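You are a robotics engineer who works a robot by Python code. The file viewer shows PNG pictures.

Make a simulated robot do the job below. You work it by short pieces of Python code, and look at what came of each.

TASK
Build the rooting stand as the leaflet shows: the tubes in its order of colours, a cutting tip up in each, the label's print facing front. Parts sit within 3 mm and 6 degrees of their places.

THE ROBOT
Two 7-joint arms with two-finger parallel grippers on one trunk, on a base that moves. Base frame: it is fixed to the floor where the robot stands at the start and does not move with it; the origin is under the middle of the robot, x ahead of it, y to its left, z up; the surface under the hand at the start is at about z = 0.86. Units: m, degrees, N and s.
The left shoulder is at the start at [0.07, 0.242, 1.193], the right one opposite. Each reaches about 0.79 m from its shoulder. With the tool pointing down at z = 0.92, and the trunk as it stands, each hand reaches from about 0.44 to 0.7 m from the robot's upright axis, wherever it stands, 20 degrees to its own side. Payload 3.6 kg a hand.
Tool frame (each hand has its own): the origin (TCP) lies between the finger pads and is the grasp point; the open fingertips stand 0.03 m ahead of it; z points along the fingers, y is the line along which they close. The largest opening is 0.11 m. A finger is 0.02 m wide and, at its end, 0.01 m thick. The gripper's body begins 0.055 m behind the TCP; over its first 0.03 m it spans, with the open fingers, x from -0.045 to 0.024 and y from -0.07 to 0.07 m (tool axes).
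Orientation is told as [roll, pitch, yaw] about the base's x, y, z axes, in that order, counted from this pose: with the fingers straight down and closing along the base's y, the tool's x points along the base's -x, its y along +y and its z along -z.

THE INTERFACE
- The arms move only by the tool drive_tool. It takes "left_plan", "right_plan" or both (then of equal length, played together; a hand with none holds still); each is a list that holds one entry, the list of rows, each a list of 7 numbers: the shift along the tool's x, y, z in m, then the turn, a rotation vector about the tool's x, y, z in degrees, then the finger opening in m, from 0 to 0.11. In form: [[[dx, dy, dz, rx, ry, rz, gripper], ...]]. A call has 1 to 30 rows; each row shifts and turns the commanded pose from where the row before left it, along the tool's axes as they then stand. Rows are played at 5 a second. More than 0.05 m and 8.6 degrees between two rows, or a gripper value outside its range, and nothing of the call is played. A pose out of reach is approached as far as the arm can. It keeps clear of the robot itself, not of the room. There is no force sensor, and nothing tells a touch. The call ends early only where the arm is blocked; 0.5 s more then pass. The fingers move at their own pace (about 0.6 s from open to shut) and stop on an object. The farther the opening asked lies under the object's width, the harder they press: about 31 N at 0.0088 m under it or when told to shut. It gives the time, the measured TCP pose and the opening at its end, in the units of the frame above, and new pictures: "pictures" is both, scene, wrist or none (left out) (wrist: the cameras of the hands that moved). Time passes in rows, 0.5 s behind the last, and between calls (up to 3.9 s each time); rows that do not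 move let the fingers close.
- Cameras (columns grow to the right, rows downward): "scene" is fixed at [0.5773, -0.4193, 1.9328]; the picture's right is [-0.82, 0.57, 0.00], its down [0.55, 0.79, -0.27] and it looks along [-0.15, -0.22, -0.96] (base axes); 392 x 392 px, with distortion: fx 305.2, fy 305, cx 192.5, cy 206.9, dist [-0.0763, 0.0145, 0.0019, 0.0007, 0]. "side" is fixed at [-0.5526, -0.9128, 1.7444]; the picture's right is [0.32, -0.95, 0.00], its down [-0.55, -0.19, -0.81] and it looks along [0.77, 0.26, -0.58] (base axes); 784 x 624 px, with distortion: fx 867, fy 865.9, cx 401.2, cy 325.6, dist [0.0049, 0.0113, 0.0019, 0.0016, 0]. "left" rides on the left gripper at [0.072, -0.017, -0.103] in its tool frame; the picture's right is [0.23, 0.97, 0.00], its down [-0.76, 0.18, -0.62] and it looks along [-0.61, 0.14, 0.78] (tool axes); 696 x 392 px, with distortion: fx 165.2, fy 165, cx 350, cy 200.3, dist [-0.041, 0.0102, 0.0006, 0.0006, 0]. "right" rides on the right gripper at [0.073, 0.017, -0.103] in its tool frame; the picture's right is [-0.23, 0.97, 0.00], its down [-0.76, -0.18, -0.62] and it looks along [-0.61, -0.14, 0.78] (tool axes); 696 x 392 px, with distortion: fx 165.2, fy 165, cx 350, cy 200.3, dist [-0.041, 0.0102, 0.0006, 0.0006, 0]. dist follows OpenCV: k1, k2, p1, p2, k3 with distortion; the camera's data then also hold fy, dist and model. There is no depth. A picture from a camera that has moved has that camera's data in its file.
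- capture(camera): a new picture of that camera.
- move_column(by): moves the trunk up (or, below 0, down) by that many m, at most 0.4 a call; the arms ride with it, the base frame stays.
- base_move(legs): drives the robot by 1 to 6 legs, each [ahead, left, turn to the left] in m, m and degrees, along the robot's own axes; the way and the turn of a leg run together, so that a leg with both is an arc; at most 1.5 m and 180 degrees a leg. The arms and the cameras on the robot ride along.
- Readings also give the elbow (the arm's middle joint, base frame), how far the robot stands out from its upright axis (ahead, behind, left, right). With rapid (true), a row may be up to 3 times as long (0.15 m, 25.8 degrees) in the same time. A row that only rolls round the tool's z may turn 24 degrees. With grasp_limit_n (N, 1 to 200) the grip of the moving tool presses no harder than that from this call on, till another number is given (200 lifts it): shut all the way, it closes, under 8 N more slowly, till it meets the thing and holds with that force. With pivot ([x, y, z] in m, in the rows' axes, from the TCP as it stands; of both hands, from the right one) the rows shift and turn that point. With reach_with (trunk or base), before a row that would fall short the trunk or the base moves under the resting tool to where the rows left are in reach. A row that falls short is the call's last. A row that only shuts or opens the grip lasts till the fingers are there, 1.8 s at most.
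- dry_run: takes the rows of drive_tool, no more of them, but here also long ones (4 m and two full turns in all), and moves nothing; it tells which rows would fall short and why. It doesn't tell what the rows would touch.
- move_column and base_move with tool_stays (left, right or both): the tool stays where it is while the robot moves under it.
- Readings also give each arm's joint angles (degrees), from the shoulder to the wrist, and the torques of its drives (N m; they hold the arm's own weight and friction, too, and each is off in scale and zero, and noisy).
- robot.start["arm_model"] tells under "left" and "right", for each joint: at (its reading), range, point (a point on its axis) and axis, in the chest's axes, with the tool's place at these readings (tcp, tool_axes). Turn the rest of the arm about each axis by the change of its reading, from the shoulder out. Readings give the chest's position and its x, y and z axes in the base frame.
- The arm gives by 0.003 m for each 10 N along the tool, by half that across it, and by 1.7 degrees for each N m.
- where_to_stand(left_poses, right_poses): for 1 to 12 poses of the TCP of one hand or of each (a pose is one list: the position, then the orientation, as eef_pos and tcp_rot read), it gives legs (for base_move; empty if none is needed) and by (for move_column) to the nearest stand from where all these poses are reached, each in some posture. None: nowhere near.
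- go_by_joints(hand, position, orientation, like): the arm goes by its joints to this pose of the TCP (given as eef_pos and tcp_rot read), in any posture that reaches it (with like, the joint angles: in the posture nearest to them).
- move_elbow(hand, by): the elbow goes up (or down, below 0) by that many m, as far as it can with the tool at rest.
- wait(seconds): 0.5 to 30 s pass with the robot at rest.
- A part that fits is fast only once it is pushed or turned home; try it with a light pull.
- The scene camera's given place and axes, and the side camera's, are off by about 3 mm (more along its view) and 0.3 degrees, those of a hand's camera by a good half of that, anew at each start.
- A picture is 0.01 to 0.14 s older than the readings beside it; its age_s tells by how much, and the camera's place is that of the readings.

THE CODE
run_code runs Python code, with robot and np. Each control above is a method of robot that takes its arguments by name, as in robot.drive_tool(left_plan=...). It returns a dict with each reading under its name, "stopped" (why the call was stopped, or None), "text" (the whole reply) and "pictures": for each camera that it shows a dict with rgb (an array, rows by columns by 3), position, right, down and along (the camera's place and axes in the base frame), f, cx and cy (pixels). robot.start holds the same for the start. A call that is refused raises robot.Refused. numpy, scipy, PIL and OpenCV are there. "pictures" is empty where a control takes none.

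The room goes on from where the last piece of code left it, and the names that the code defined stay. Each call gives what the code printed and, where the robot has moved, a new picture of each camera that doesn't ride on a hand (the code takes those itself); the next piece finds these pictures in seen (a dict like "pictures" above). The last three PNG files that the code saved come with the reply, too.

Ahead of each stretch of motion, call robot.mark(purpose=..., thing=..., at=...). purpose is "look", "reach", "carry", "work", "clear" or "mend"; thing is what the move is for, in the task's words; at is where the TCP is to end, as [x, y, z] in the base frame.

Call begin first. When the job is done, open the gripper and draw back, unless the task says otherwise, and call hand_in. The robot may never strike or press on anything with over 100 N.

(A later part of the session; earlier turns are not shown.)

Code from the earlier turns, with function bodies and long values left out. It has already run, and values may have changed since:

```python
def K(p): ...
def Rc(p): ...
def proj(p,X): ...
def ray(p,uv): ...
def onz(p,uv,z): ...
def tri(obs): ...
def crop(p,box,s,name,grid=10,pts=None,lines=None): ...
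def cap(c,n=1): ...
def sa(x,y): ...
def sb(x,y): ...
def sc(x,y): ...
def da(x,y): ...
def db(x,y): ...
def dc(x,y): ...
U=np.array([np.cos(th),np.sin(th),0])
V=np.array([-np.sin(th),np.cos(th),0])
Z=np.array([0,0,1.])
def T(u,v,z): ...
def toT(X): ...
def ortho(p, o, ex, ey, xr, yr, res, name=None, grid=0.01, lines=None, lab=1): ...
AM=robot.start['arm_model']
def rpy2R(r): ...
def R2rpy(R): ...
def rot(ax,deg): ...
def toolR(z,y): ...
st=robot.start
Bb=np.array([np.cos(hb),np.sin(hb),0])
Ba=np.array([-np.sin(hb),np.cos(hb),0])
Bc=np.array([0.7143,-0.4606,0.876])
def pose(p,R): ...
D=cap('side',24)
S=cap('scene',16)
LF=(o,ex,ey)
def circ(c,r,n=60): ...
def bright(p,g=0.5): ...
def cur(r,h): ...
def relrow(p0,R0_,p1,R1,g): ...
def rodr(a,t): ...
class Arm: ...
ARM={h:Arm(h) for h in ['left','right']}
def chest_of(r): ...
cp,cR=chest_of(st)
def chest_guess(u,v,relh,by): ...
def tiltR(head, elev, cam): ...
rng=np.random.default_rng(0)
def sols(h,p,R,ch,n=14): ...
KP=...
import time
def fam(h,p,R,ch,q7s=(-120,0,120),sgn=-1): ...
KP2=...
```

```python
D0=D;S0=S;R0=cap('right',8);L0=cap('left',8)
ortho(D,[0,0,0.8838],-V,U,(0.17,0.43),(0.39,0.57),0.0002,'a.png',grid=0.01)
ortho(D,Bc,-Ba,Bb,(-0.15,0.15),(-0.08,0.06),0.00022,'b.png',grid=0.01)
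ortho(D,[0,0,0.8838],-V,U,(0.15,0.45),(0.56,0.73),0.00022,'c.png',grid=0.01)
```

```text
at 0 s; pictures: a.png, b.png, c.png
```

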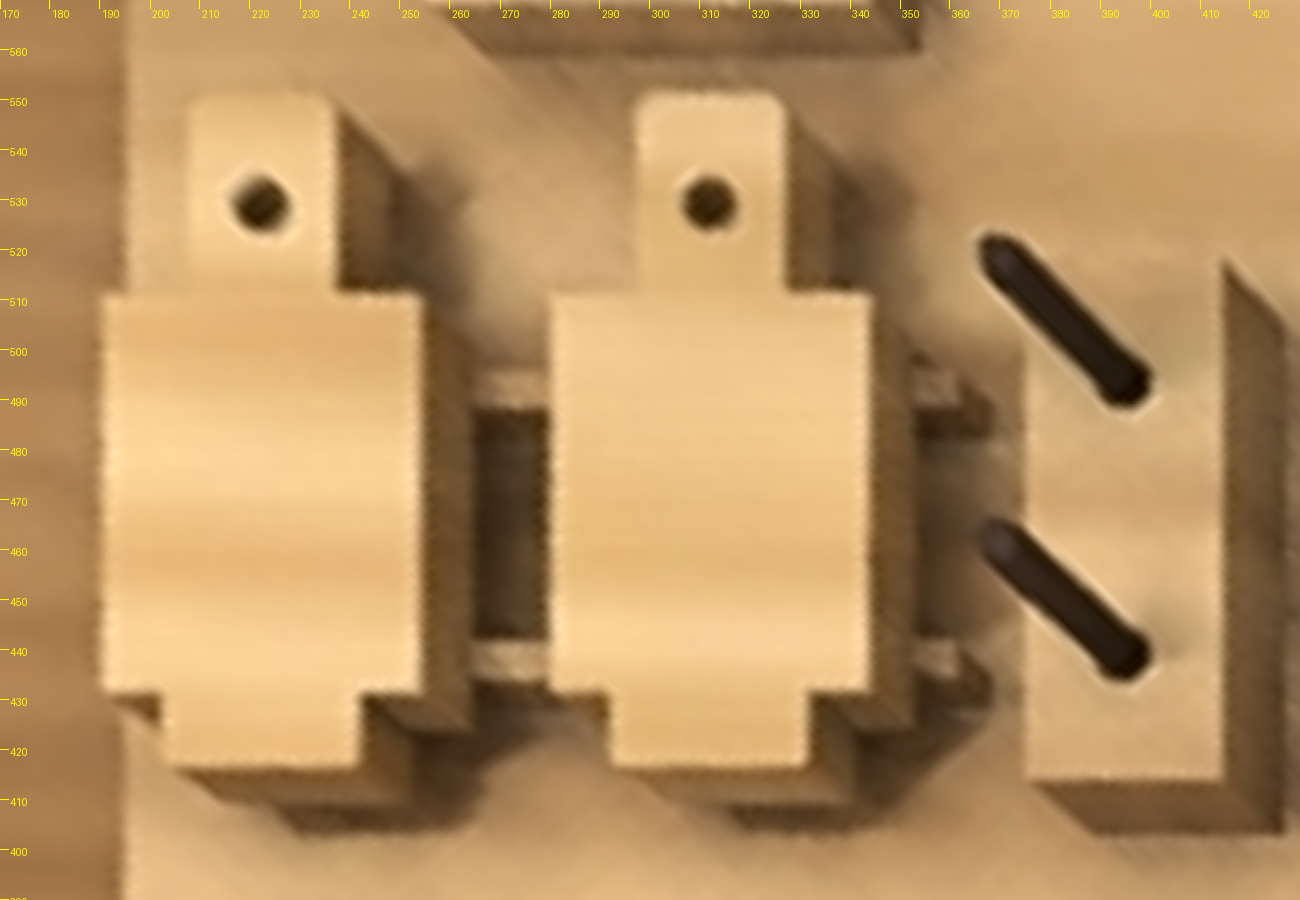

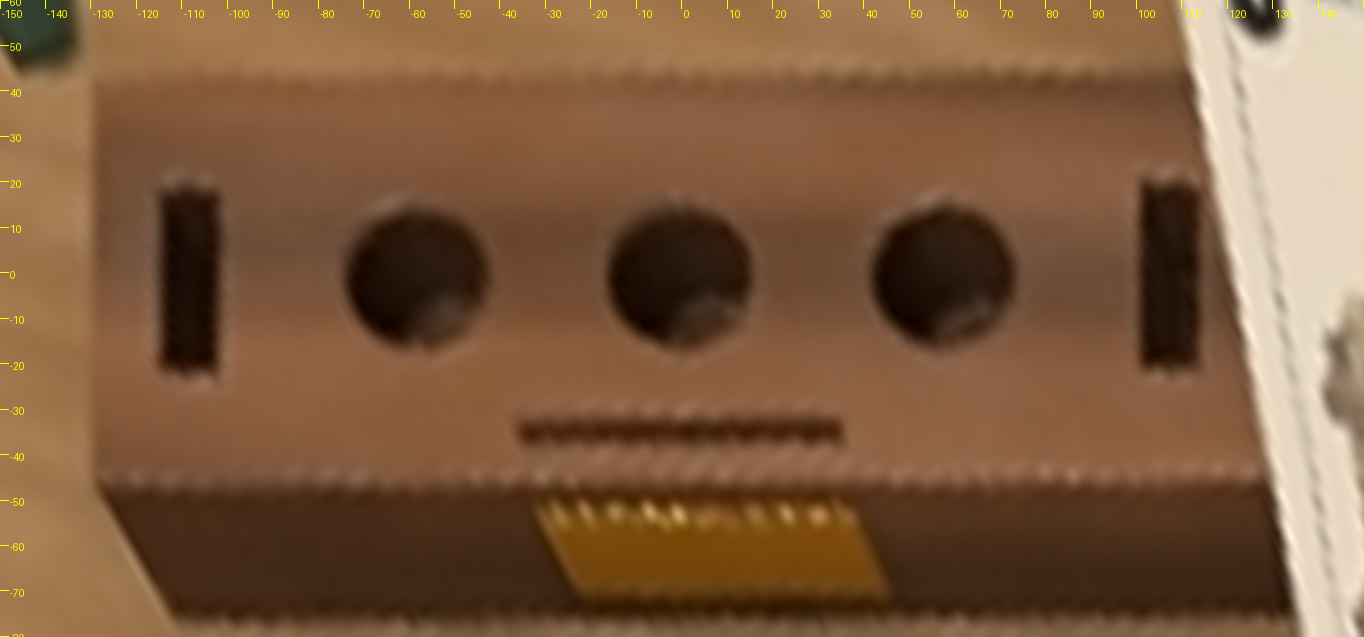

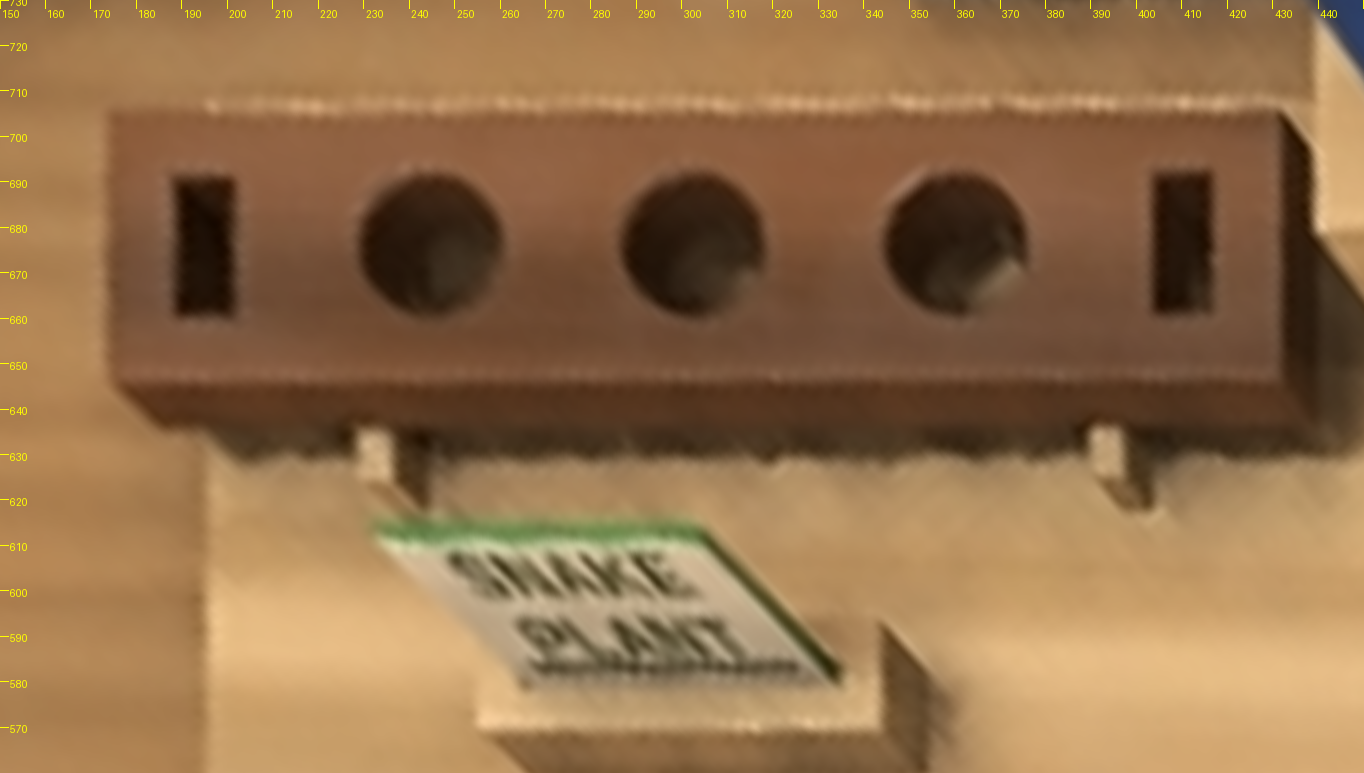

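```python
lib=r'''
from scipy.ndimage import map_coordinates
def Rv(v):
    t=np.linalg.norm(v)
    return np.eye(3) if t<1e-12 else rodr(np.array(v)/t,t)
def camfix(p,c):
    # c: 3 shifts (mm, camera axes) + 3 turns (deg, camera axes)
    q=dict(p);R=p.get('_R')
    if R is None: R=p['_R']=Rc(p)
    q['position']=np.array(p['position'])+R.T@(np.array(c[:3])*1e-3)
    R2=Rv(np.radians(c[3:6])).T@R
    q['right'],q['down'],q['along']=R2;q['_R']=R2
    return q
def rect(x0,x1,y0,y1,z):
    c=[(x0,y0,z),(x1,y0,z),(x1,y1,z),(x0,y1,z)]
    return [('l',c[i],c[(i+1)%4]) for i in range(4)]
def poly(pts,z,close=True):
    n=len(pts);return [('l',(*pts[i],z),(*pts[(i+1)%n],z)) for i in range(n if close else n-1)]
# local frames in mm; x = right, y = away/back, z up, top face at z=0
def m_base(d):
    L,W,H=d['bL']/2,d['bW']/2,d['bH'];E=rect(-L,L,-W,W,0)
    for s in(-1,1):E+=rect(s*d['sa']-d['sw']/2,s*d['sa']+d['sw']/2,-d['sl']/2,d['sl']/2,0)
    for s in(-1,0,1):E.append(('c',(s*d['hp'],0,0),d['hr']))
    E+=rect(-d['ll']/2,d['ll']/2,d['lb']-d['lw']/2,d['lb']+d['lw']/2,0)
    tags=['out']*4+['slotL']*4+['slotR']*4+['hole']*3+['lslot']*4
    E+=rect(-L,L,-W,W,-H);tags+=['bot']*4
    return E,tags,[((-L,-W,-H),(L,W,0))]
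def m_rail(d):
    L,W,H=d['rL']/2,d['rW']/2,d['rH'];E=rect(-L,L,-W,W,0)
    for s in(-1,1):E+=rect(s*d['sa']-d['rsw']/2,s*d['sa']+d['rsw']/2,-d['rsl']/2,d['rsl']/2,0)
    for s in(-1,0,1):E.append(('c',(s*d['hp'],0,0),d['rhr']))
    tags=['out']*4+['slotL']*4+['slotR']*4+['hole']*3
    E+=rect(-L,L,-W,W,-H);tags+=['bot']*4
    return E,tags,[((-L,-W,-H),(L,W,0))]
def m_up(d):
    # origin: middle of the lower shoulder line, in the mid plane
    w,h,t,a,al,b,bl=d['uw']/2,d['uh'],d['ut']/2,d['tw']/2,d['tl'],d['vw']/2,d['vl']
    o=[(-a,-al),(a,-al),(a,0),(w,0),(w,h),(b,h),(b,h+bl),(-b,h+bl),(-b,h),(-w,h),(-w,0),(-a,0)]
    E=poly(o,t)+[('c',(0,h+d['ph'],t),d['pr'])]+poly(o,-t)+[('c',(0,h+d['ph'],-t),d['pr'])]
    tags=['top']*12+['hole']+['bot']*12+['hole2']
    return E,tags,[((-w,0,-t),(w,h,t)),((-a,-al,-t),(a,0.5,t)),((-b,h-0.5,-t),(b,h+bl,t))]
def m_lab(d):
    # origin: middle of the top edge
    w,t,h=d['cw']/2,d['ct']/2,d['ch']
    E=rect(-w,w,-t,t,0)+[('l',(x,y,0),(x,y,-h)) for x in(-w,w) for y in(-t,t)]+rect(-w,w,-t,t,-h)
    return E,['top']*4+['side']*4+['bot']*4,[((-w,-t,-h),(w,t,0))]
def epts(e,t):
    if e[0]=='l':
        a,b=np.array(e[1],float),np.array(e[2],float);return a+t[:,None]*(b-a)
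    c=np.array(e[1],float);return c+e[2]*np.c_[np.cos(2*np.pi*t),np.sin(2*np.pi*t),0*t]
def hit(o,X,box,pose,shrink=0.25):
    # does the segment o->X pass through the box (mm, local)?
    p,R=pose;ol=(R.T@(o-p))*1e3;Xl=((X-p)@R)*1e3;d=Xl-ol;d[np.abs(d)<1e-9]=1e-9
    lo=np.array(box[0])+shrink;hi=np.array(box[1])-shrink
    t1=(lo-ol)/d;t2=(hi-ol)/d
    tn=np.minimum(t1,t2).max(1);tf=np.maximum(t1,t2).min(1)
    return (tn<tf)&(tn<1)&(tf>0)
def handboxes(w):
    w=w*500
    B=[((-46,-75,-85),(26,75,-53)),((-50,-85,-200),(32,85,-80))]
    for s in(-1,1):
        for (x,t,z0,z1) in((11.5,12,-5,31.5),(13,20,-55,5)):
            ys=sorted([s*(w-1.5),s*(w+t)]);B.append(((-x,ys[0],z0),(x,ys[1],z1)))
    return B
def flat(x,y,z,hd,rx=0,ry=0):
    # table coords in mm (u,v,z), heading in deg from the table's axes; local x = right, y = away
    R=rot(Z,hd)@np.stack([-V,U,Z],1)@Rv(np.radians([rx,ry,0]))
    return T(x*1e-3,y*1e-3,z*1e-3),R
def linimg(p):
    if '_lin' not in p: p['_lin']=(p['rgb'].astype(np.float32)/255.)**p.get('gam',1.0)
    return p['_lin']
def findedge(p,uv,n,rng_=2.0,minc=0.03):
    im=linimg(p);s=np.arange(-rng_-1.5,rng_+1.51,0.25);tt=np.c_[-n[:,1],n[:,0]]
    prof=0
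    for k in(-0.7,0,0.7):
        q=uv[:,None,:]+s[None,:,None]*n[:,None,:]+k*tt[:,None,:]
        prof=prof+np.stack([map_coordinates(im[...,c],[q[...,1],q[...,0]],order=1,mode='nearest') for c in range(3)],-1)/3
    g=np.linalg.norm(prof[:,4:]-prof[:,:-4],axis=2);sg=s[2:-2]
    wgt=np.exp(-0.5*(sg/(rng_*1.0))**2)*(np.abs(sg)<=rng_)
    ismax=np.zeros_like(g,bool);ismax[:,1:-1]=(g[:,1:-1]>=g[:,2:])&(g[:,1:-1]>=g[:,:-2])
    sc=g*wgt*ismax;i=sc.argmax(1);ar=np.arange(len(i));gm=g[ar,i]
    off=np.zeros(len(i))
    for j in range(len(i)):
        a=i[j];lo=a;hi=a;th_=0.5*gm[j]
        while lo>0 and g[j,lo-1]>th_ and g[j,lo-1]<=g[j,lo]+1e-3:lo-=1
        while hi<len(sg)-1 and g[j,hi+1]>th_ and g[j,hi+1]<=g[j,hi]+1e-3:hi+=1
        ww=g[j,lo:hi+1]-th_+1e-9;off[j]=(ww*sg[lo:hi+1]).sum()/ww.sum()
    return off,gm,(sc.max(1)>0)&(gm>minc)
class Fit:
    """par: dict name->value; views: list of dict(p,cam,parts=[(model,posefn,tags)],occ=[(box,pose)],mask,w)"""
    def __init__(s,par,views): s.par=par;s.views=views
    def cam(s,v,par):
        c=np.array([par[v['cam']+str(i)] for i in range(6)])
        if 'jit' in v:c=c+np.array([par.get(v['jit']+str(i),0) for i in range(6)])
        return camfix(v['p'],c)
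    def sample(s,v,step=2.0):
        par=s.par;cam=s.cam(v,par);out=[];H,W=v['p']['rgb'].shape[:2]
        occ=list(v.get('occ',[]))
        for m,pf,tg in v['parts']:
            occ+=[(b,pf(par)) for b in m(par)[2]]
        for ip,(m,pf,tg) in enumerate(v['parts']):
            E,tags,_=m(par);p,R=pf(par)
            for ie,e in enumerate(E):
                if tg is not None and tags[ie] not in tg and ie not in tg:continue
                X=p+epts(e,np.linspace(0,1,13))@R.T*1e-3
                c=(X-cam['position'])@cam['_R'].T
                if c[:,2].min()<0.01 or (np.hypot(c[:,0],c[:,1])/c[:,2]).max()>2.6:continue
                Lp=np.linalg.norm(np.diff(proj(cam,X),axis=0),axis=1).sum()
                if e[0]=='l':
                    if Lp<4.5:continue
                    Lm=np.linalg.norm(np.array(e[1])-np.array(e[2]));mg=min(0.45,max(1.8/Lp,2.5/Lm))
                    t=np.linspace(mg,1-mg,max(1,int(Lp*(1-2*mg)/step)+1))
                else:t=np.linspace(0,1,max(6,int(Lp/step)),endpoint=False)
                X=p+epts(e,t)@R.T*1e-3;X2=p+epts(e,t+1e-3)@R.T*1e-3
                uv=proj(cam,X);tt=proj(cam,X2)-uv;tt/=np.linalg.norm(tt,axis=1,keepdims=True);n=np.c_[-tt[:,1],tt[:,0]]
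                ok=(uv[:,0]>4)&(uv[:,0]<W-5)&(uv[:,1]>4)&(uv[:,1]<H-5)
                for b,ps in occ: ok&=~hit(cam['position'],X,b,ps)
                if 'mask' in v: ok&=v['mask'](uv)
                if ok.any():out.append([ip,ie,t[ok],uv[ok],n[ok],tags[ie]])
        return out
    def measure(s,r):
        s.obs=[]
        for v in s.views:
            O=[];sm=s.sample(v)
            if sm:
                off,g,ok=findedge(v['p'],np.concatenate([o[3] for o in sm]),np.concatenate([o[4] for o in sm]),r,v.get('minc',0.03));k=0
                for ip,ie,t,uv,n,tag in sm:
                    sl=slice(k,k+len(t));k+=len(t);o=ok[sl]
                    if o.any():O.append((ip,ie,t[o],uv[o]+n[o]*off[sl][o,None],n[o],np.minimum(1,g[sl][o]/v.get('gfull',0.12))*v.get('w',1)/np.sqrt(1+o.sum()/12),tag))
            s.obs.append(O)
    def res(s,par,split=False):
        out=[]
        for v,O in zip(s.views,s.obs):
            if not O: out.append(np.zeros(0));continue
            cam=s.cam(v,par);ms=[(m(par)[0],pf(par)) for m,pf,tg in v['parts']]
            X=np.concatenate([ms[o[0]][1][0]+epts(ms[o[0]][0][o[1]],o[2])@ms[o[0]][1][1].T*1e-3 for o in O])
            out.append(((proj(cam,X)-np.concatenate([o[3] for o in O]))*np.concatenate([o[4] for o in O])).sum(1))
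        return out if split else np.concatenate(out)
    def run(s,free,ranges=(3,2,1.5,1.2),sig=0.25,extra=None,show=True):
        # free: name -> (prior mean or None, sd)
        names=list(free);pm=np.array([s.par[k] if free[k][0] is None else free[k][0] for k in names],float);sd=np.array([free[k][1] for k in names],float)
        for r in ranges:
            s.measure(r);w=np.concatenate([o[5] for O in s.obs for o in O])
            for it in range(2):
                x=np.array([s.par[k] for k in names],float)
                def f(x):
                    pr=dict(s.par);pr.update(zip(names,x));return s.res(pr),(np.array(extra(pr)) if extra else np.zeros(0))
                r0,e0=f(x);J=np.zeros((len(r0),len(x)));Je=np.zeros((len(e0),len(x)))
                for i in range(len(x)):
                    xx=x.copy();xx[i]+=0.01;a,b=f(xx);J[:,i]=(a-r0)/0.01;Je[:,i]=(b-e0)/0.01
                dx=np.zeros(len(x))
                for k in range(8):
                    rr=r0+J@dx;ww=w/sig/np.sqrt(1+(rr/(0.28*r))**2)
                    A=np.r_[J*ww[:,None],np.diag(1/sd),Je];b=np.r_[-r0*ww,(pm-x)/sd,-e0]
                    dx=np.linalg.lstsq(A,b,rcond=None)[0]
                s.par.update(zip(names,x+dx))
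                if np.abs(dx).max()<0.3:break
        s.C=np.linalg.inv(A.T@A);s.sd=dict(zip(names,np.sqrt(np.diag(s.C))));s.names=names
        if show:
            print(' '.join('%s=%.2f(%.2f)'%(k,s.par[k],s.sd[k]) for k in names))
            print('views:',[(len(r),round(float(np.median(np.abs(r))),2)) if len(r) else None for r in s.res(s.par,True)])
    def draw(s,i,box,sc,name,g=1.0):
        v=s.views[i];sm=s.sample(v,step=1.5)
        crop(bright(v['p'],g) if g!=1 else v['p'],box,sc,name,grid=20,pts=np.concatenate([o[3] for o in sm]) if sm else None)
'''
exec(lib)
def proj(p,X):
    X=np.atleast_2d(np.array(X,float));R=p.get('_R')
    if R is None:R=p['_R']=Rc(p)
    c=(X-np.array(p['position']))@R.T
    x=c[:,0]/c[:,2]; y=c[:,1]/c[:,2]
    k1,k2,p1,p2,k3=p['dist']; r2=x*x+y*y
    rad=1+k1*r2+k2*r2**2+k3*r2**3
    xd=x*rad+2*p1*x*y+p2*(r2+2*x*x); yd=y*rad+p1*(r2+2*y*y)+2*p2*x*y
    return np.stack([p['f']*xd+p['cx'],p['fy']*yd+p['cy']],1)
par=dict(bL=258,bW=90,bH=24,sa=108,sw=13,sl=41,hp=58,hr=16,ll=71,lw=5,lb=-34,rL=258,rW=60,rH=12,rsw=13,rsl=31,rhr=16,
 uw=64,uh=80,ut=12,tw=40,tl=15,vw=30,vl=40,ph=18,pr=5.2,cw=70,ct=4,ch=42,
 Bu=834.5,Bv=-159.3,Bz=876,Bh=16.2, Ru=676.5,Rv=-302.7,Rz=883.8,Rh=0.2, U1u=431.5,U1v=-222.3,U1h=0,U2u=431.5,U2v=-312.2,U2h=0,Uz=877.8, Cu=591,Cv=-291,Cz=910,Ch=0)
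for c in 'SDLR':
    for i in range(6):par[c+str(i)]=0.
pB=lambda d:flat(d['Bu'],d['Bv'],d['Bz'],d['Bh'])
pR=lambda d:flat(d['Ru'],d['Rv'],d['Rz'],d['Rh'])
pU1=lambda d:flat(d['U1u'],d['U1v'],d['Uz'],d['U1h'])
pU2=lambda d:flat(d['U2u'],d['U2v'],d['Uz'],d['U2h'])
pC=lambda d:flat(d['Cu'],d['Cv'],d['Cz'],d['Ch'])
leafpose=(LF[0],np.stack([LF[1],LF[2],np.cross(LF[1],LF[2])],1));leafbox=((-4,-3,-1),(425,306,1))
def hocc(r,h): return [(b,cur(r,h)) for b in handboxes(r[h+'_width'])]
parts0=[(m_base,pB,None),(m_rail,pR,None),(m_up,pU1,None),(m_up,pU2,None)]
topo=['out','slotL','slotR','hole','lslot','top']
parts0t=[(m,f,topo) for m,f,_ in parts0]
vD0=dict(p=D0,cam='D',parts=parts0,occ=[(leafbox,leafpose),(((-37,-3,-42),(37,3,2)),pC(par))])
vS0=dict(p=S0,cam='S',parts=parts0t,w=0.8)
vR0=dict(p=R0,cam='R',parts=parts0t,occ=hocc(st,'right'))
vL0=dict(p=L0,cam='L',parts=parts0t,occ=hocc(st,'left'))
def camfree(c,t,r): return {c+str(i):(0,t if i<3 else r) for i in range(6)}
fr={**camfree('D',3,0.3),**camfree('S',3,0.3),**camfree('R',1.7,0.2),**camfree('L',1.7,0.2)}
fr.update({k:(None,10) for k in ['Bu','Bv','Bz','Bh','Ru','Rv','Rz','Rh','U1u','U1v','U1h','U2u','U2v','U2h','Uz']})
F0=Fit(par,[vD0,vS0,vR0,vL0]);t=time.time();F0.run(fr,ranges=(3,2.5,2,1.5));print(time.time()-t)
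F0.draw(0,(215,250,475,455),5,'a.png');F0.draw(2,(290,70,430,230),8,'b.png');F0.draw(3,(0,0,230,230),5,'c.png')
```

```text
D0=-2.81(2.00) D1=-1.44(1.76) D2=-1.44(1.47) D3=0.10(0.06) D4=0.07(0.09) D5=0.09(0.07) S0=-0.55(2.57) S1=1.77(2.54) S2=0.96(1.56) S3=-0.16(0.15) S4=0.07(0.14) S5=0.19(0.11) R0=-1.18(1.25) R1=0.09(1.26) R2=1.14(1.12) R3=0.33(0.13) R4=-0.14(0.13) R5=-0.02(0.11) L0=0.09(1.19) L1=-0.42(1.27) L2=-0.92(1.21) L3=-1.16(0.07) L4=0.32(0.09) L5=-0.14(0.11) Bu=835.85(1.31) Bv=-156.45(1.50) Bz=878.84(1.28) Bh=16.05(0.14) Ru=678.22(1.25) Rv=-299.09(1.34) Rz=885.63(1.20) Rh=-0.03(0.12) U1u=433.95(1.20) U1v=-217.35(1.18) U1h=-0.27(0.12) U2u=433.71(1.21) U2v=-307.58(1.19) U2h=-0.31(0.12) Uz=879.07(1.16)
views: [(942, 0.15), (405, 0.21), (305, 0.14), (399, 0.38)]
3.896758794784546
at 0 s; pictures: a.png, b.png, c.png
```

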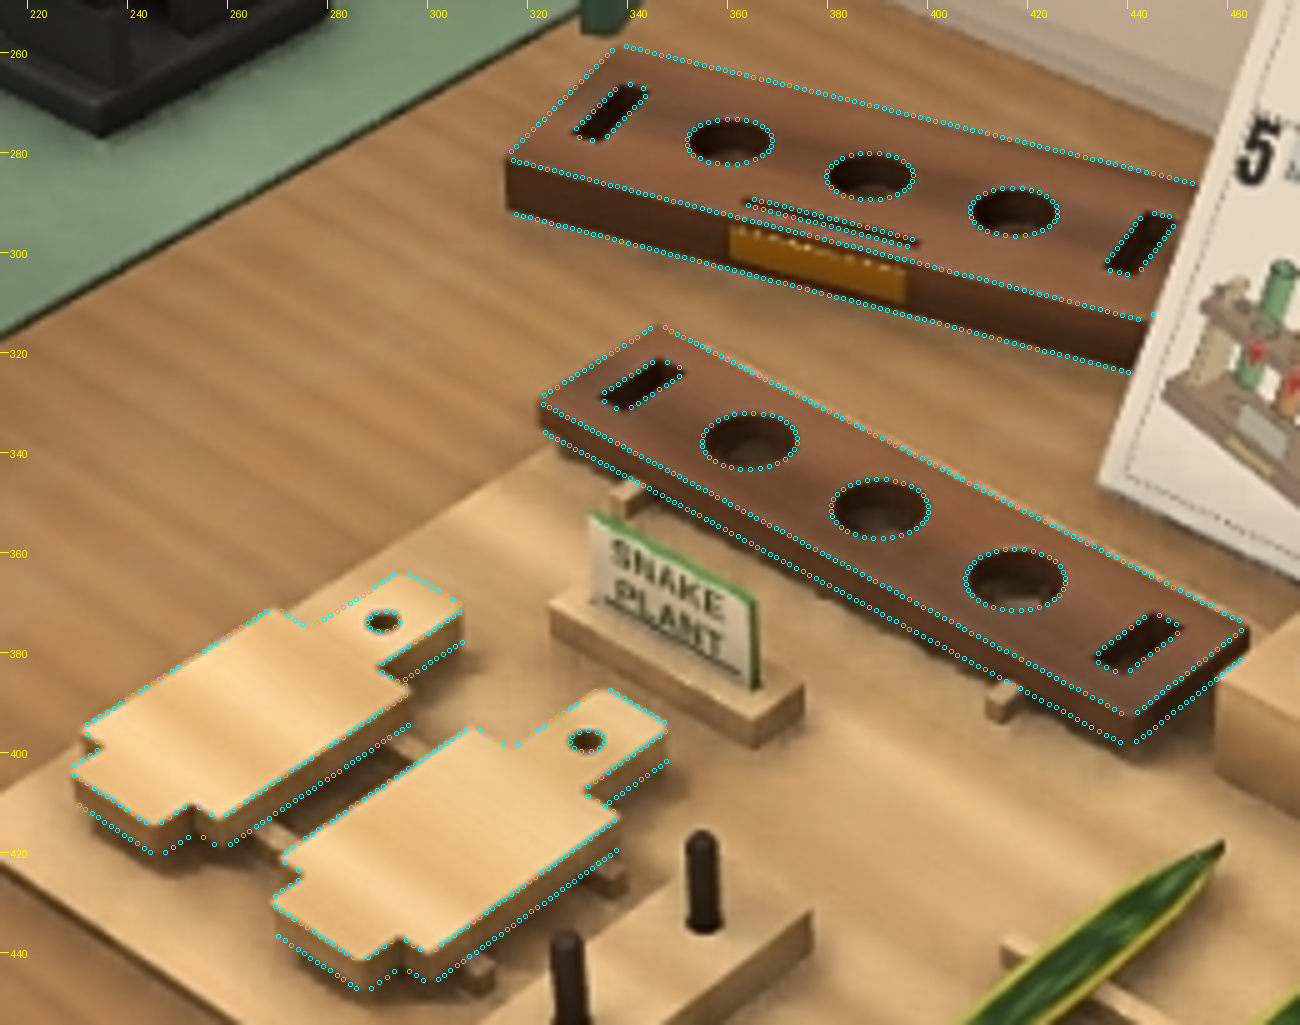

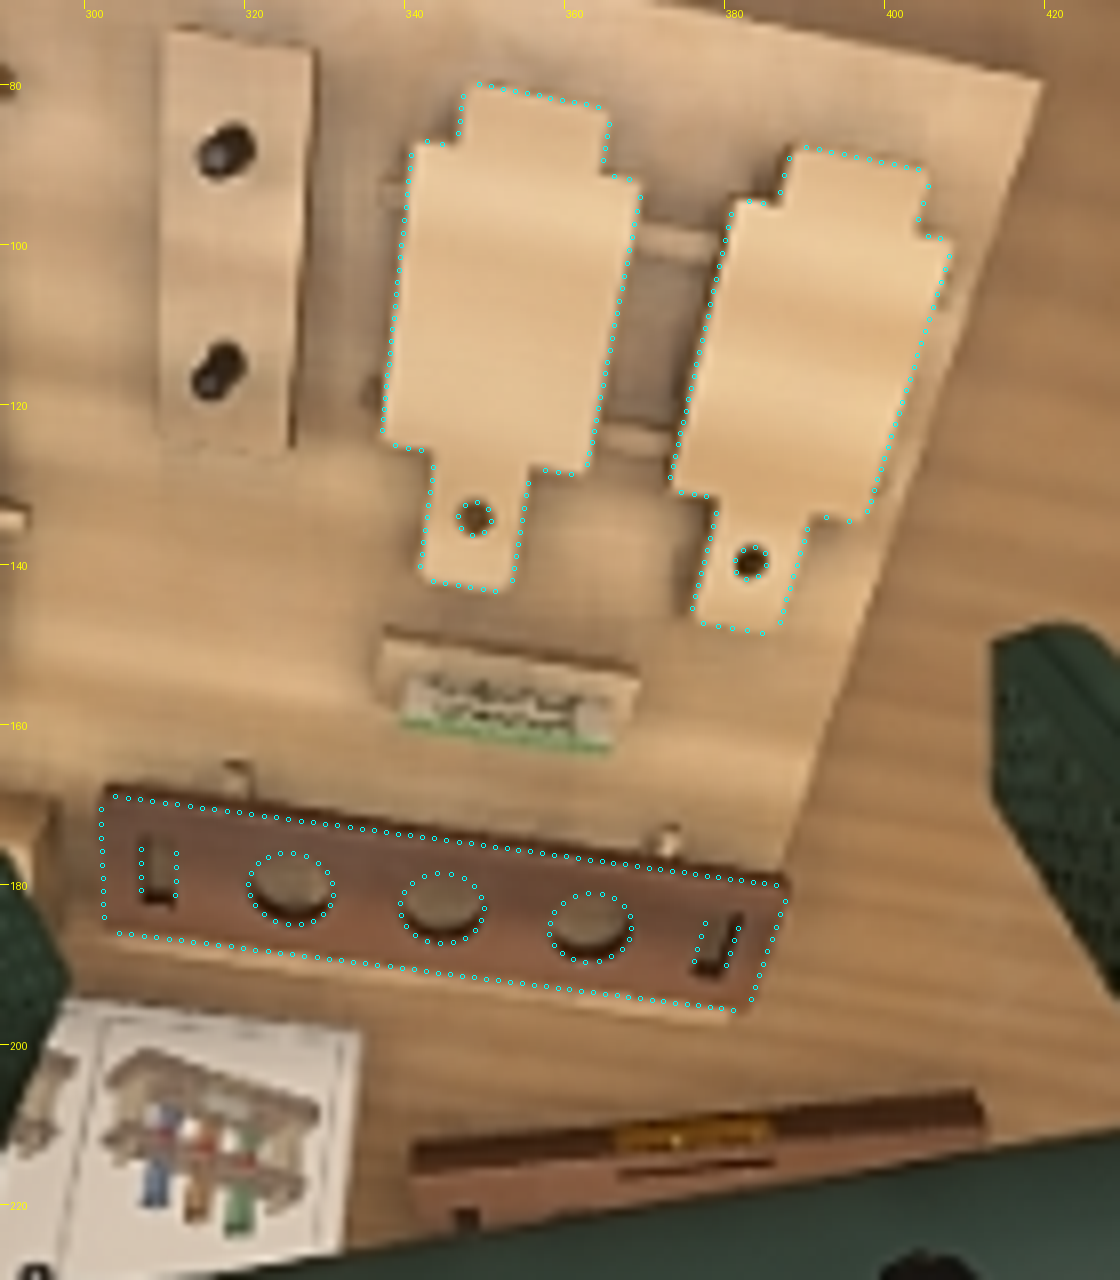

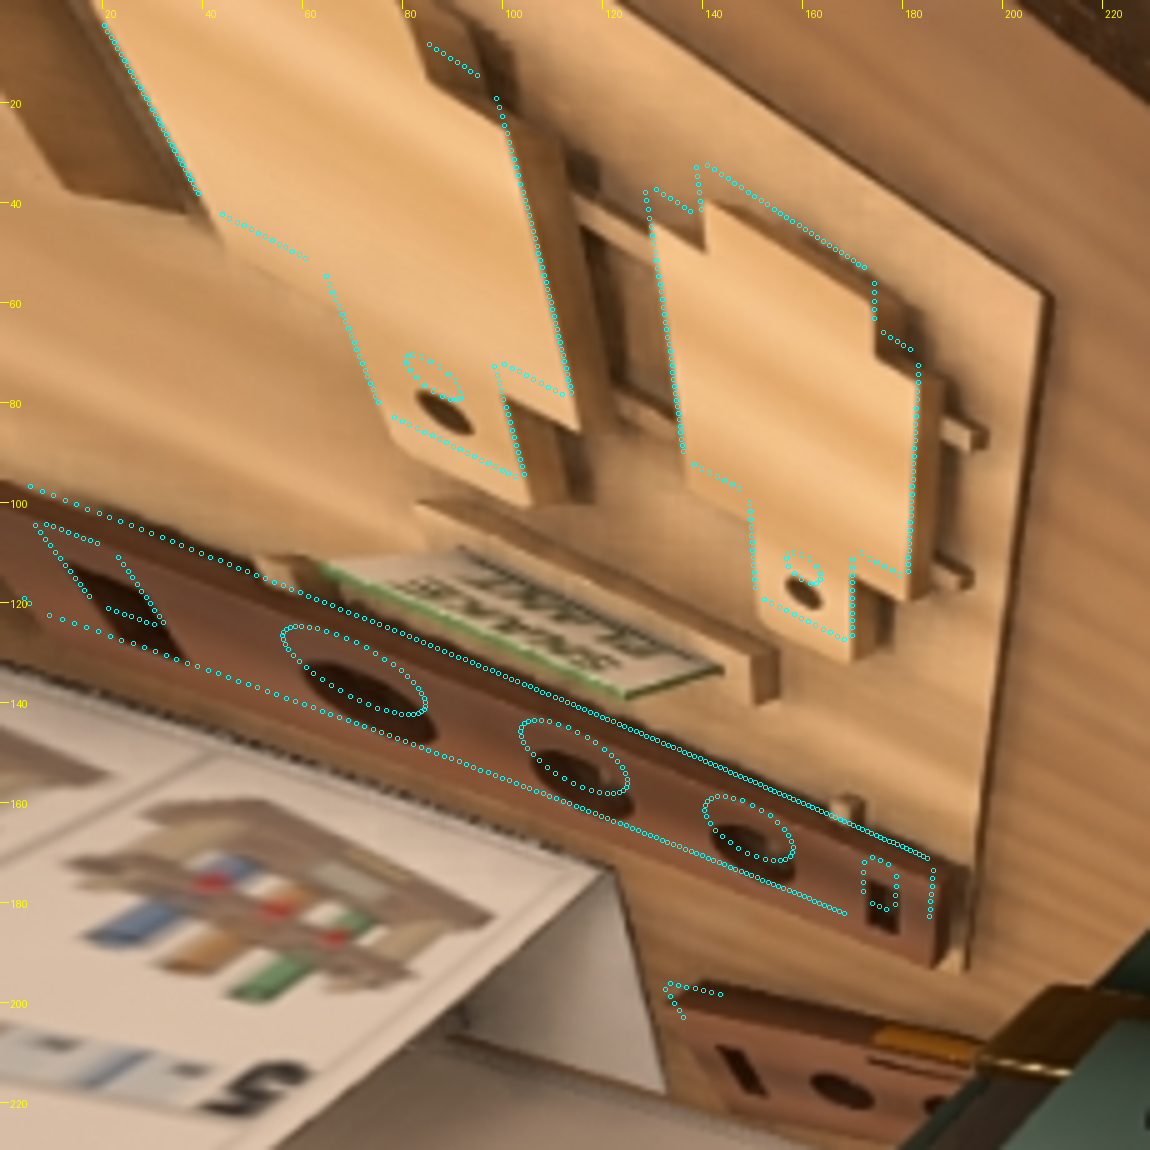

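```python
posek=['Bu','Bv','Bz','Bh','Ru','Rv','Rz','Rh','U1u','U1v','U1h','U2u','U2v','U2h','Uz']
fr={**camfree('D',3,0.3),**camfree('S',3,0.3),**camfree('R',1.7,0.2)}
fr.update({k:(None,10) for k in posek})
for i in range(6):par['L%d'%i]=0.
F0=Fit(par,[vD0,vS0,vR0]);F0.run(fr,ranges=(2,1.5))
FL=Fit(par,[vL0]);FL.draw(0,(0,0,230,230),5,'c.png')
for k,uv in [('U1',(160.0,117.7)),('U2',(88.3,81.8))]:
    p,R=(pU1 if k=='U1' else pU2)(par);X=p+R@np.array([0,.098,.006]);print(proj(L0,X),uv)
```

```text
D0=-1.99(2.21) D1=-0.68(1.94) D2=-2.15(1.68) D3=0.18(0.07) D4=0.03(0.10) D5=-0.11(0.08) S0=-0.61(2.60) S1=1.90(2.57) S2=0.21(1.74) S3=-0.19(0.15) S4=0.03(0.15) S5=0.05(0.13) R0=-0.82(1.45) R1=-0.07(1.44) R2=0.50(1.37) R3=0.19(0.14) R4=-0.06(0.14) R5=-0.22(0.13) Bu=835.99(1.74) Bv=-155.27(1.95) Bz=880.26(1.61) Bh=16.32(0.16) Ru=678.93(1.63) Rv=-298.25(1.77) Rz=886.56(1.48) Rh=0.15(0.14) U1u=434.05(1.65) U1v=-217.37(1.60) U1h=0.02(0.16) U2u=434.21(1.60) U2v=-307.52(1.59) U2h=-0.01(0.15) Uz=879.48(1.43)
views: [(943, 0.15), (406, 0.2), (304, 0.13)]
[[163.7014 117.9697]] (160.0, 117.7)
[[93.974  82.4376]] (88.3, 81.8)
at 0 s; pictures: c.png
```

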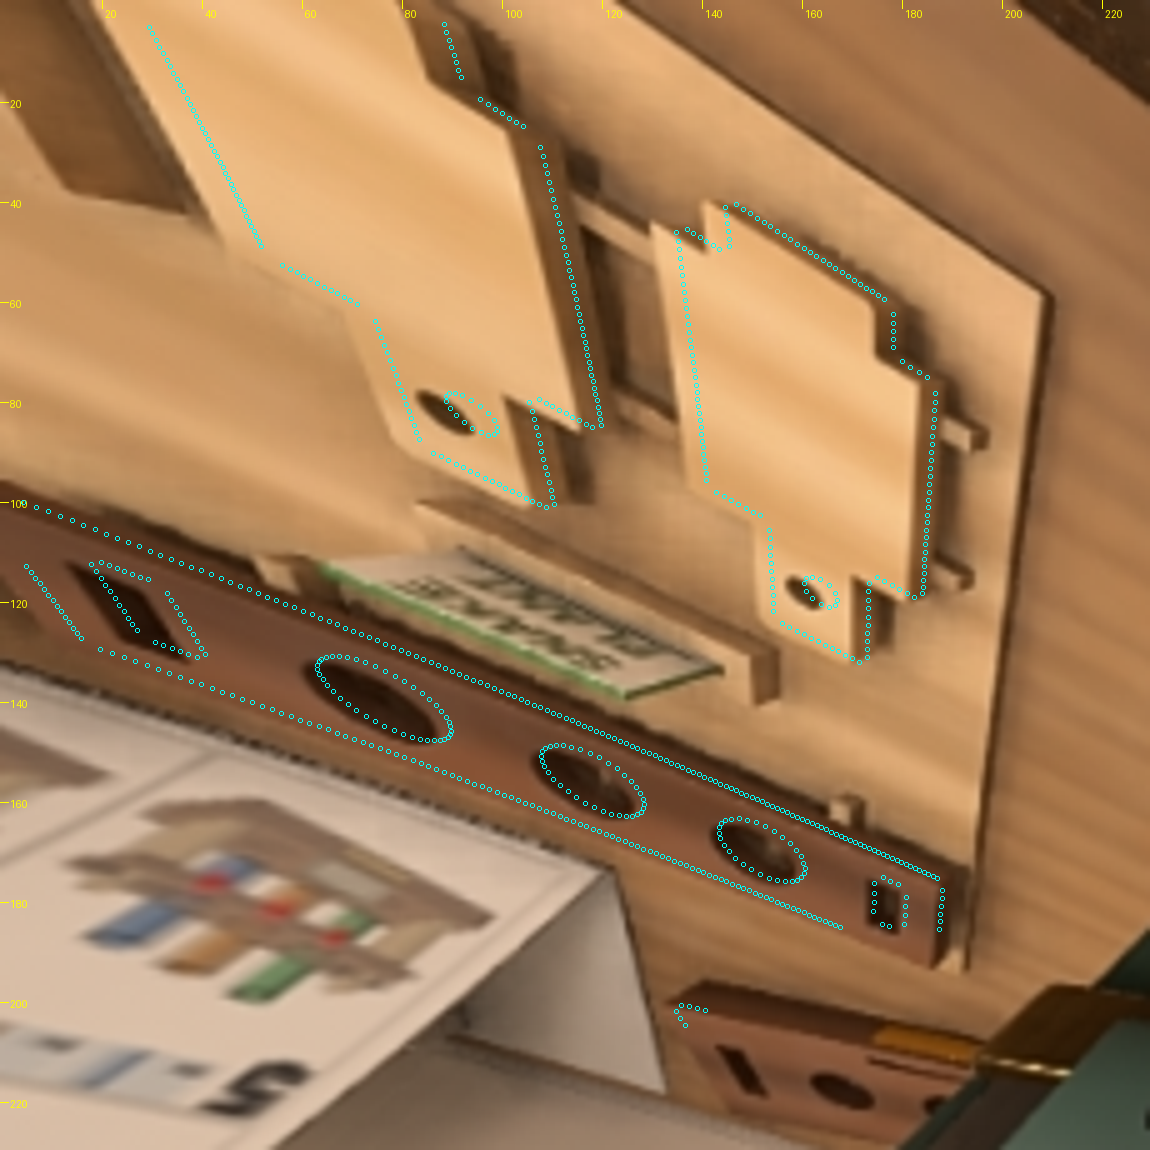

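```python
best=None
for s in(-0.5,0.5):
    par['L4']=s;p,R=pU1(par);X=p+R@np.array([0,.098,.006]);e=np.linalg.norm(proj(FL.cam(vL0,par),X)-[160,117.7])
    if best is None or e<best[0]:best=(e,s)
par['L4']=best[1];print(best)
FL.run(camfree('L',1.7,0.4),ranges=(3,2.5,2))
fr={**camfree('D',3,0.3),**camfree('S',3,0.3),**camfree('R',1.7,0.25),**camfree('L',1.7,0.25)}
fr.update({k:(None,10) for k in posek})
dimk=['bL','bW','bH','sw','sl','hp','hr','ll','lw','lb','rL','rW','rH','rsw','rsl','rhr','uw','uh','ut','tw','tl','vw','vl','ph','pr','sa']
fr.update({k:(None,1.5) for k in dimk})
for v in (vD0,vS0,vR0,vL0): v['p'].pop('_lin',None)
F0=Fit(par,[vD0,vS0,vR0,vL0]);F0.run(fr,ranges=(2,1.5,1.5))
F0.draw(3,(0,0,230,230),5,'c.png')
```

```text
(np.float64(0.7128928480189702), 0.5)
L0=3.20(0.18) L1=-4.59(0.51) L2=1.76(0.41) L3=-0.54(0.04) L4=-0.12(0.03) L5=0.07(0.05)
views: [(595, 0.11)]
D0=0.43(2.16) D1=-2.50(1.80) D2=1.76(2.21) D3=0.13(0.06) D4=-0.10(0.09) D5=0.18(0.08) S0=-0.56(2.58) S1=1.51(2.55) S2=0.16(1.83) S3=-0.14(0.15) S4=0.11(0.15) S5=0.06(0.12) R0=-1.53(1.28) R1=0.52(1.27) R2=-0.04(1.12) R3=0.30(0.14) R4=-0.04(0.14) R5=-0.09(0.12) L0=1.38(1.29) L1=-1.13(1.27) L2=-0.01(1.23) L3=-0.23(0.07) L4=-0.06(0.09) L5=0.31(0.10) Bu=833.97(1.72) Bv=-156.32(1.57) Bz=881.68(1.55) Bh=15.92(0.15) Ru=677.24(1.52) Rv=-298.71(1.38) Rz=888.43(1.49) Rh=-0.04(0.12) U1u=433.46(1.26) U1v=-217.85(1.20) U1h=-0.26(0.13) U2u=433.31(1.27) U2v=-307.79(1.20) U2h=-0.20(0.12) Uz=882.88(1.47) bL=258.90(0.64) bW=89.72(0.38) bH=23.11(0.24) sw=13.09(0.25) sl=40.32(0.57) hp=57.92(0.15) hr=15.61(0.13) ll=71.00(1.50) lw=5.66(0.34) lb=-33.63(0.22) rL=259.05(0.53) rW=59.49(0.23) rH=10.89(0.28) rsw=13.12(0.16) rsl=30.55(0.32) rhr=15.56(0.08) uw=63.74(0.15) uh=79.53(0.22) ut=11.13(0.14) tw=39.65(0.17) tl=14.80(0.12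) vw=29.51(0.13) vl=39.73(0.18) ph=17.77(0.17) pr=5.12(0.09) sa=107.88(0.22)
views: [(943, 0.08), (405, 0.17), (304, 0.12), (573, 0.07)]
at 0 s; pictures: c.png
```

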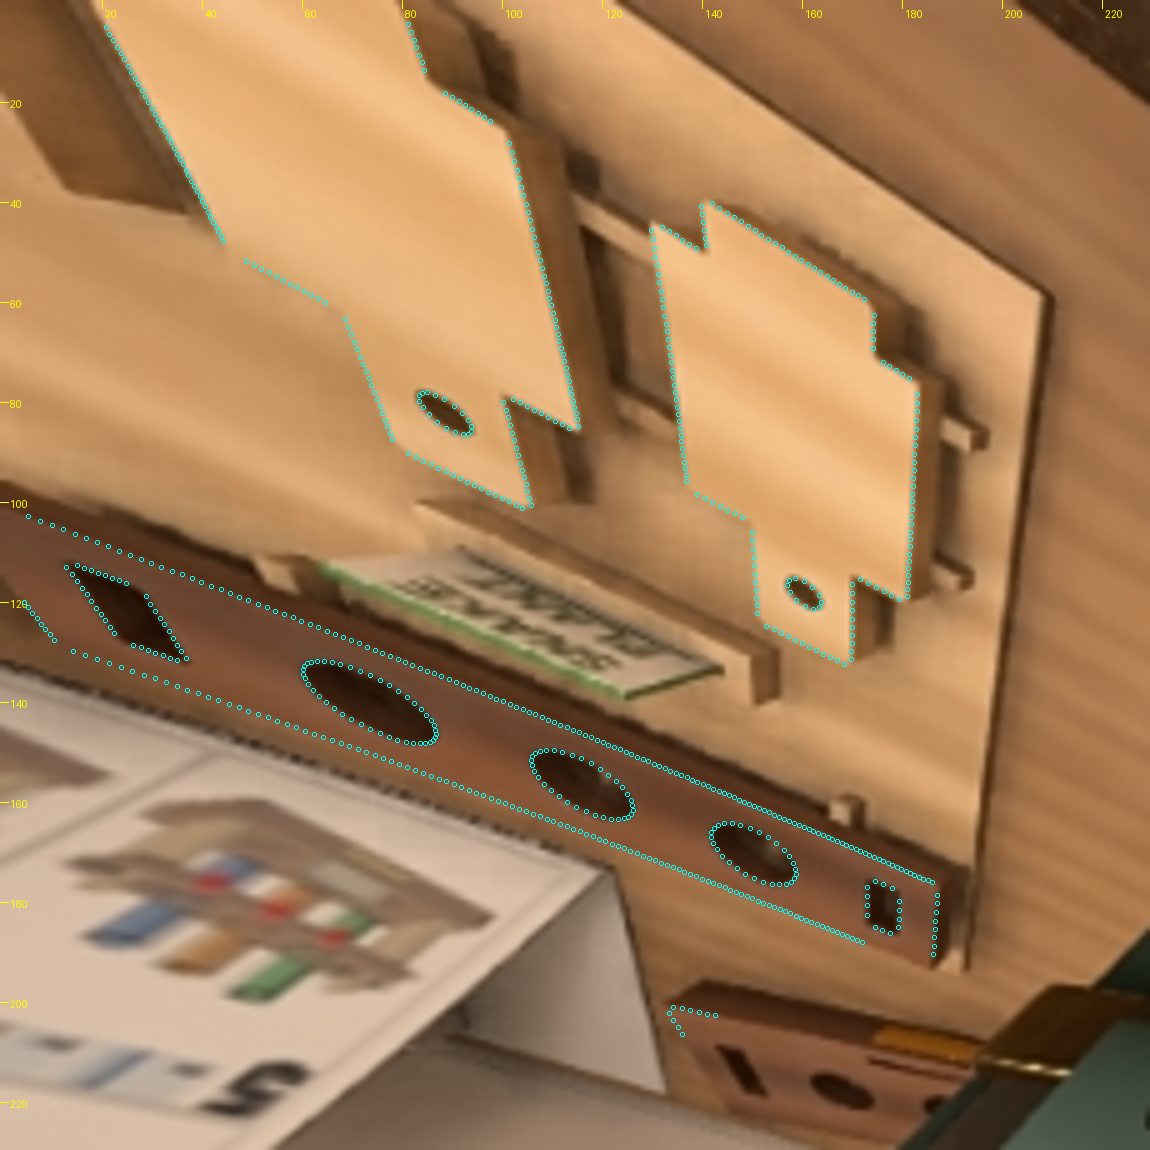

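```python
tg=T(0.035,-0.22,0);x,y,hd=st['robot x, y, heading']
d=rot(Z,-hd)@(tg-np.array([x,y,0]));print(d)
robot.mark(purpose='reach',thing='first upright',at=list(T(0.157,-0.54,1.11)))
r=robot.base_move(legs=[[float(d[0]),float(d[1]),0],[0,0,-82-hd]])
print(r['text']);last=r
print(toT([*r['robot x, y, heading'][:2],0]))
```

```text
[-0.0531 -0.2132  0.    ]
time_s: 5.6
left_eef_pos: [-0.0682, -0.5607, 1.1102]
left_tcp_rot: [0.1, 0.0, -82.9]
left_width: 0.1098
left_joint angles: [121.5, 3.2, -92.0, 102.9, 144.5, -101.8, 129.8]
left_joint torques: [8.83, 4.73, 8.62, -1.51, 0.04, -0.02, 0.04]
left_elbow: [0.2196, -0.5404, 1.3169]
right_eef_pos: [-0.4758, -0.5954, 1.2121]
right_tcp_rot: [-0.2, -0.2, -83.0]
right_width: 0.1102
right_joint angles: [26.0, 129.8, -9.6, 108.1, 163.9, -108.0, 42.5]
right_joint torques: [2.54, 12.51, 5.85, -2.38, -0.09, 0.01, -0.11]
right_elbow: [-0.5282, -0.3105, 1.3892]
trunk travel left (down, up): [-0.309, 0.454]
robot x, y, heading: [-0.0528, -0.2128, -82.9]
stands out: [0.427, 0.325, 0.301, 0.555]
chest position: [-0.0458, -0.2619, 1.1967]
chest axes: [[0.1232, -0.9825, -0.1395], [0.9922, 0.1244, 0.0006], [0.0168, -0.1385, 0.9902]]
[ 0.0308 -0.2171  0.    ]
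at 6 s; pictures: scene, side
```

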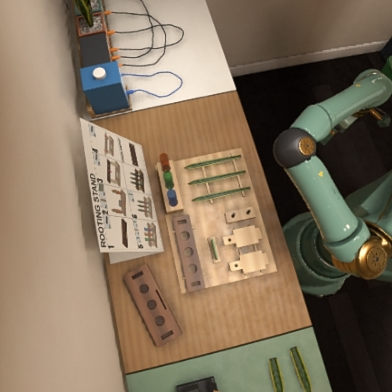

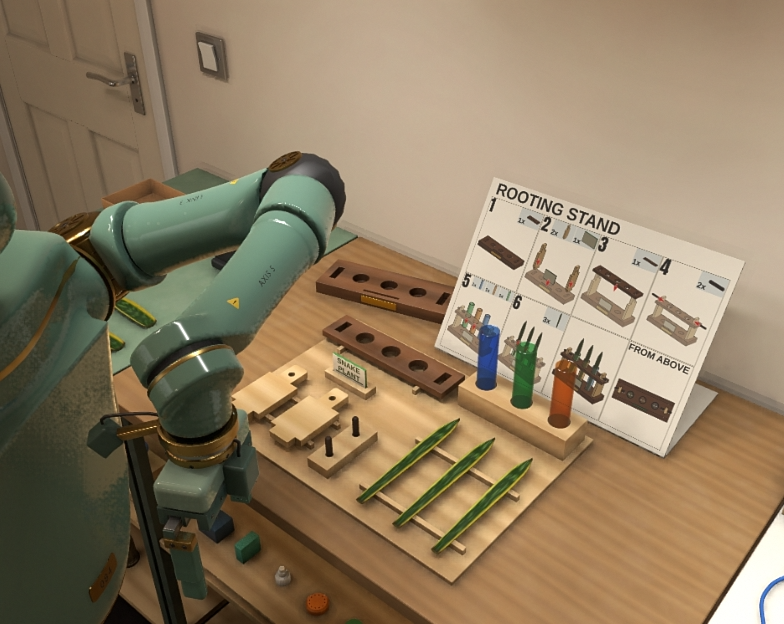

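```python
D1=cap('side',8);L1=cap('left',6);S1=cap('scene',8);r1=last
def Dc(p): return camfix(p,[par['D%d'%i] for i in range(6)])
def Sc(p): return camfix(p,[par['S%d'%i] for i in range(6)])
def Lc(p): return camfix(p,[par['L%d'%i] for i in range(6)])
p,R=cur(last,'left')
def boxlines(cam,b,ps):
    lo,hi=np.array(b[0]),np.array(b[1]);out=[]
    for ax in range(3):
        o=[i for i in range(3) if i!=ax]
        for i in(0,1):
            for j in(0,1):
                a=np.zeros(3);a[o[0]]=(lo,hi)[i][o[0]];a[o[1]]=(lo,hi)[j][o[1]];pts=np.tile(a,(8,1));pts[:,ax]=np.linspace(lo[ax],hi[ax],8)
                out.append(proj(cam,ps[0]+pts@ps[1].T*1e-3))
    return out
ortho(Dc(D1),p,-R[:,0],-R[:,2],(-0.14,0.14),(-0.08,0.3),0.0003,'a.png',grid=0.01,lab=2)
bx=[((-45,-70,-85),(24,70,-55)),((-10,55,-55),(10,65,30)),((-10,-65,-55),(10,-55,30)),((70,-19,-105),(74,-15,-101))]
crop(D1,(70,320,290,624),4,'b.png',lines=sum([boxlines(Dc(D1),b,(p,R)) for b in bx],[]))
crop(L1,(0,0,696,392),2,'c.png',grid=50,lines=sum([boxlines(Lc(L1),b,(p,R)) for b in bx[:3]],[]))
print(R.T@(np.array(D1['position'])-p))
```

```text
[-0.2895 -0.5231 -0.6351]
at 6 s; pictures: a.png, b.png, c.png
```

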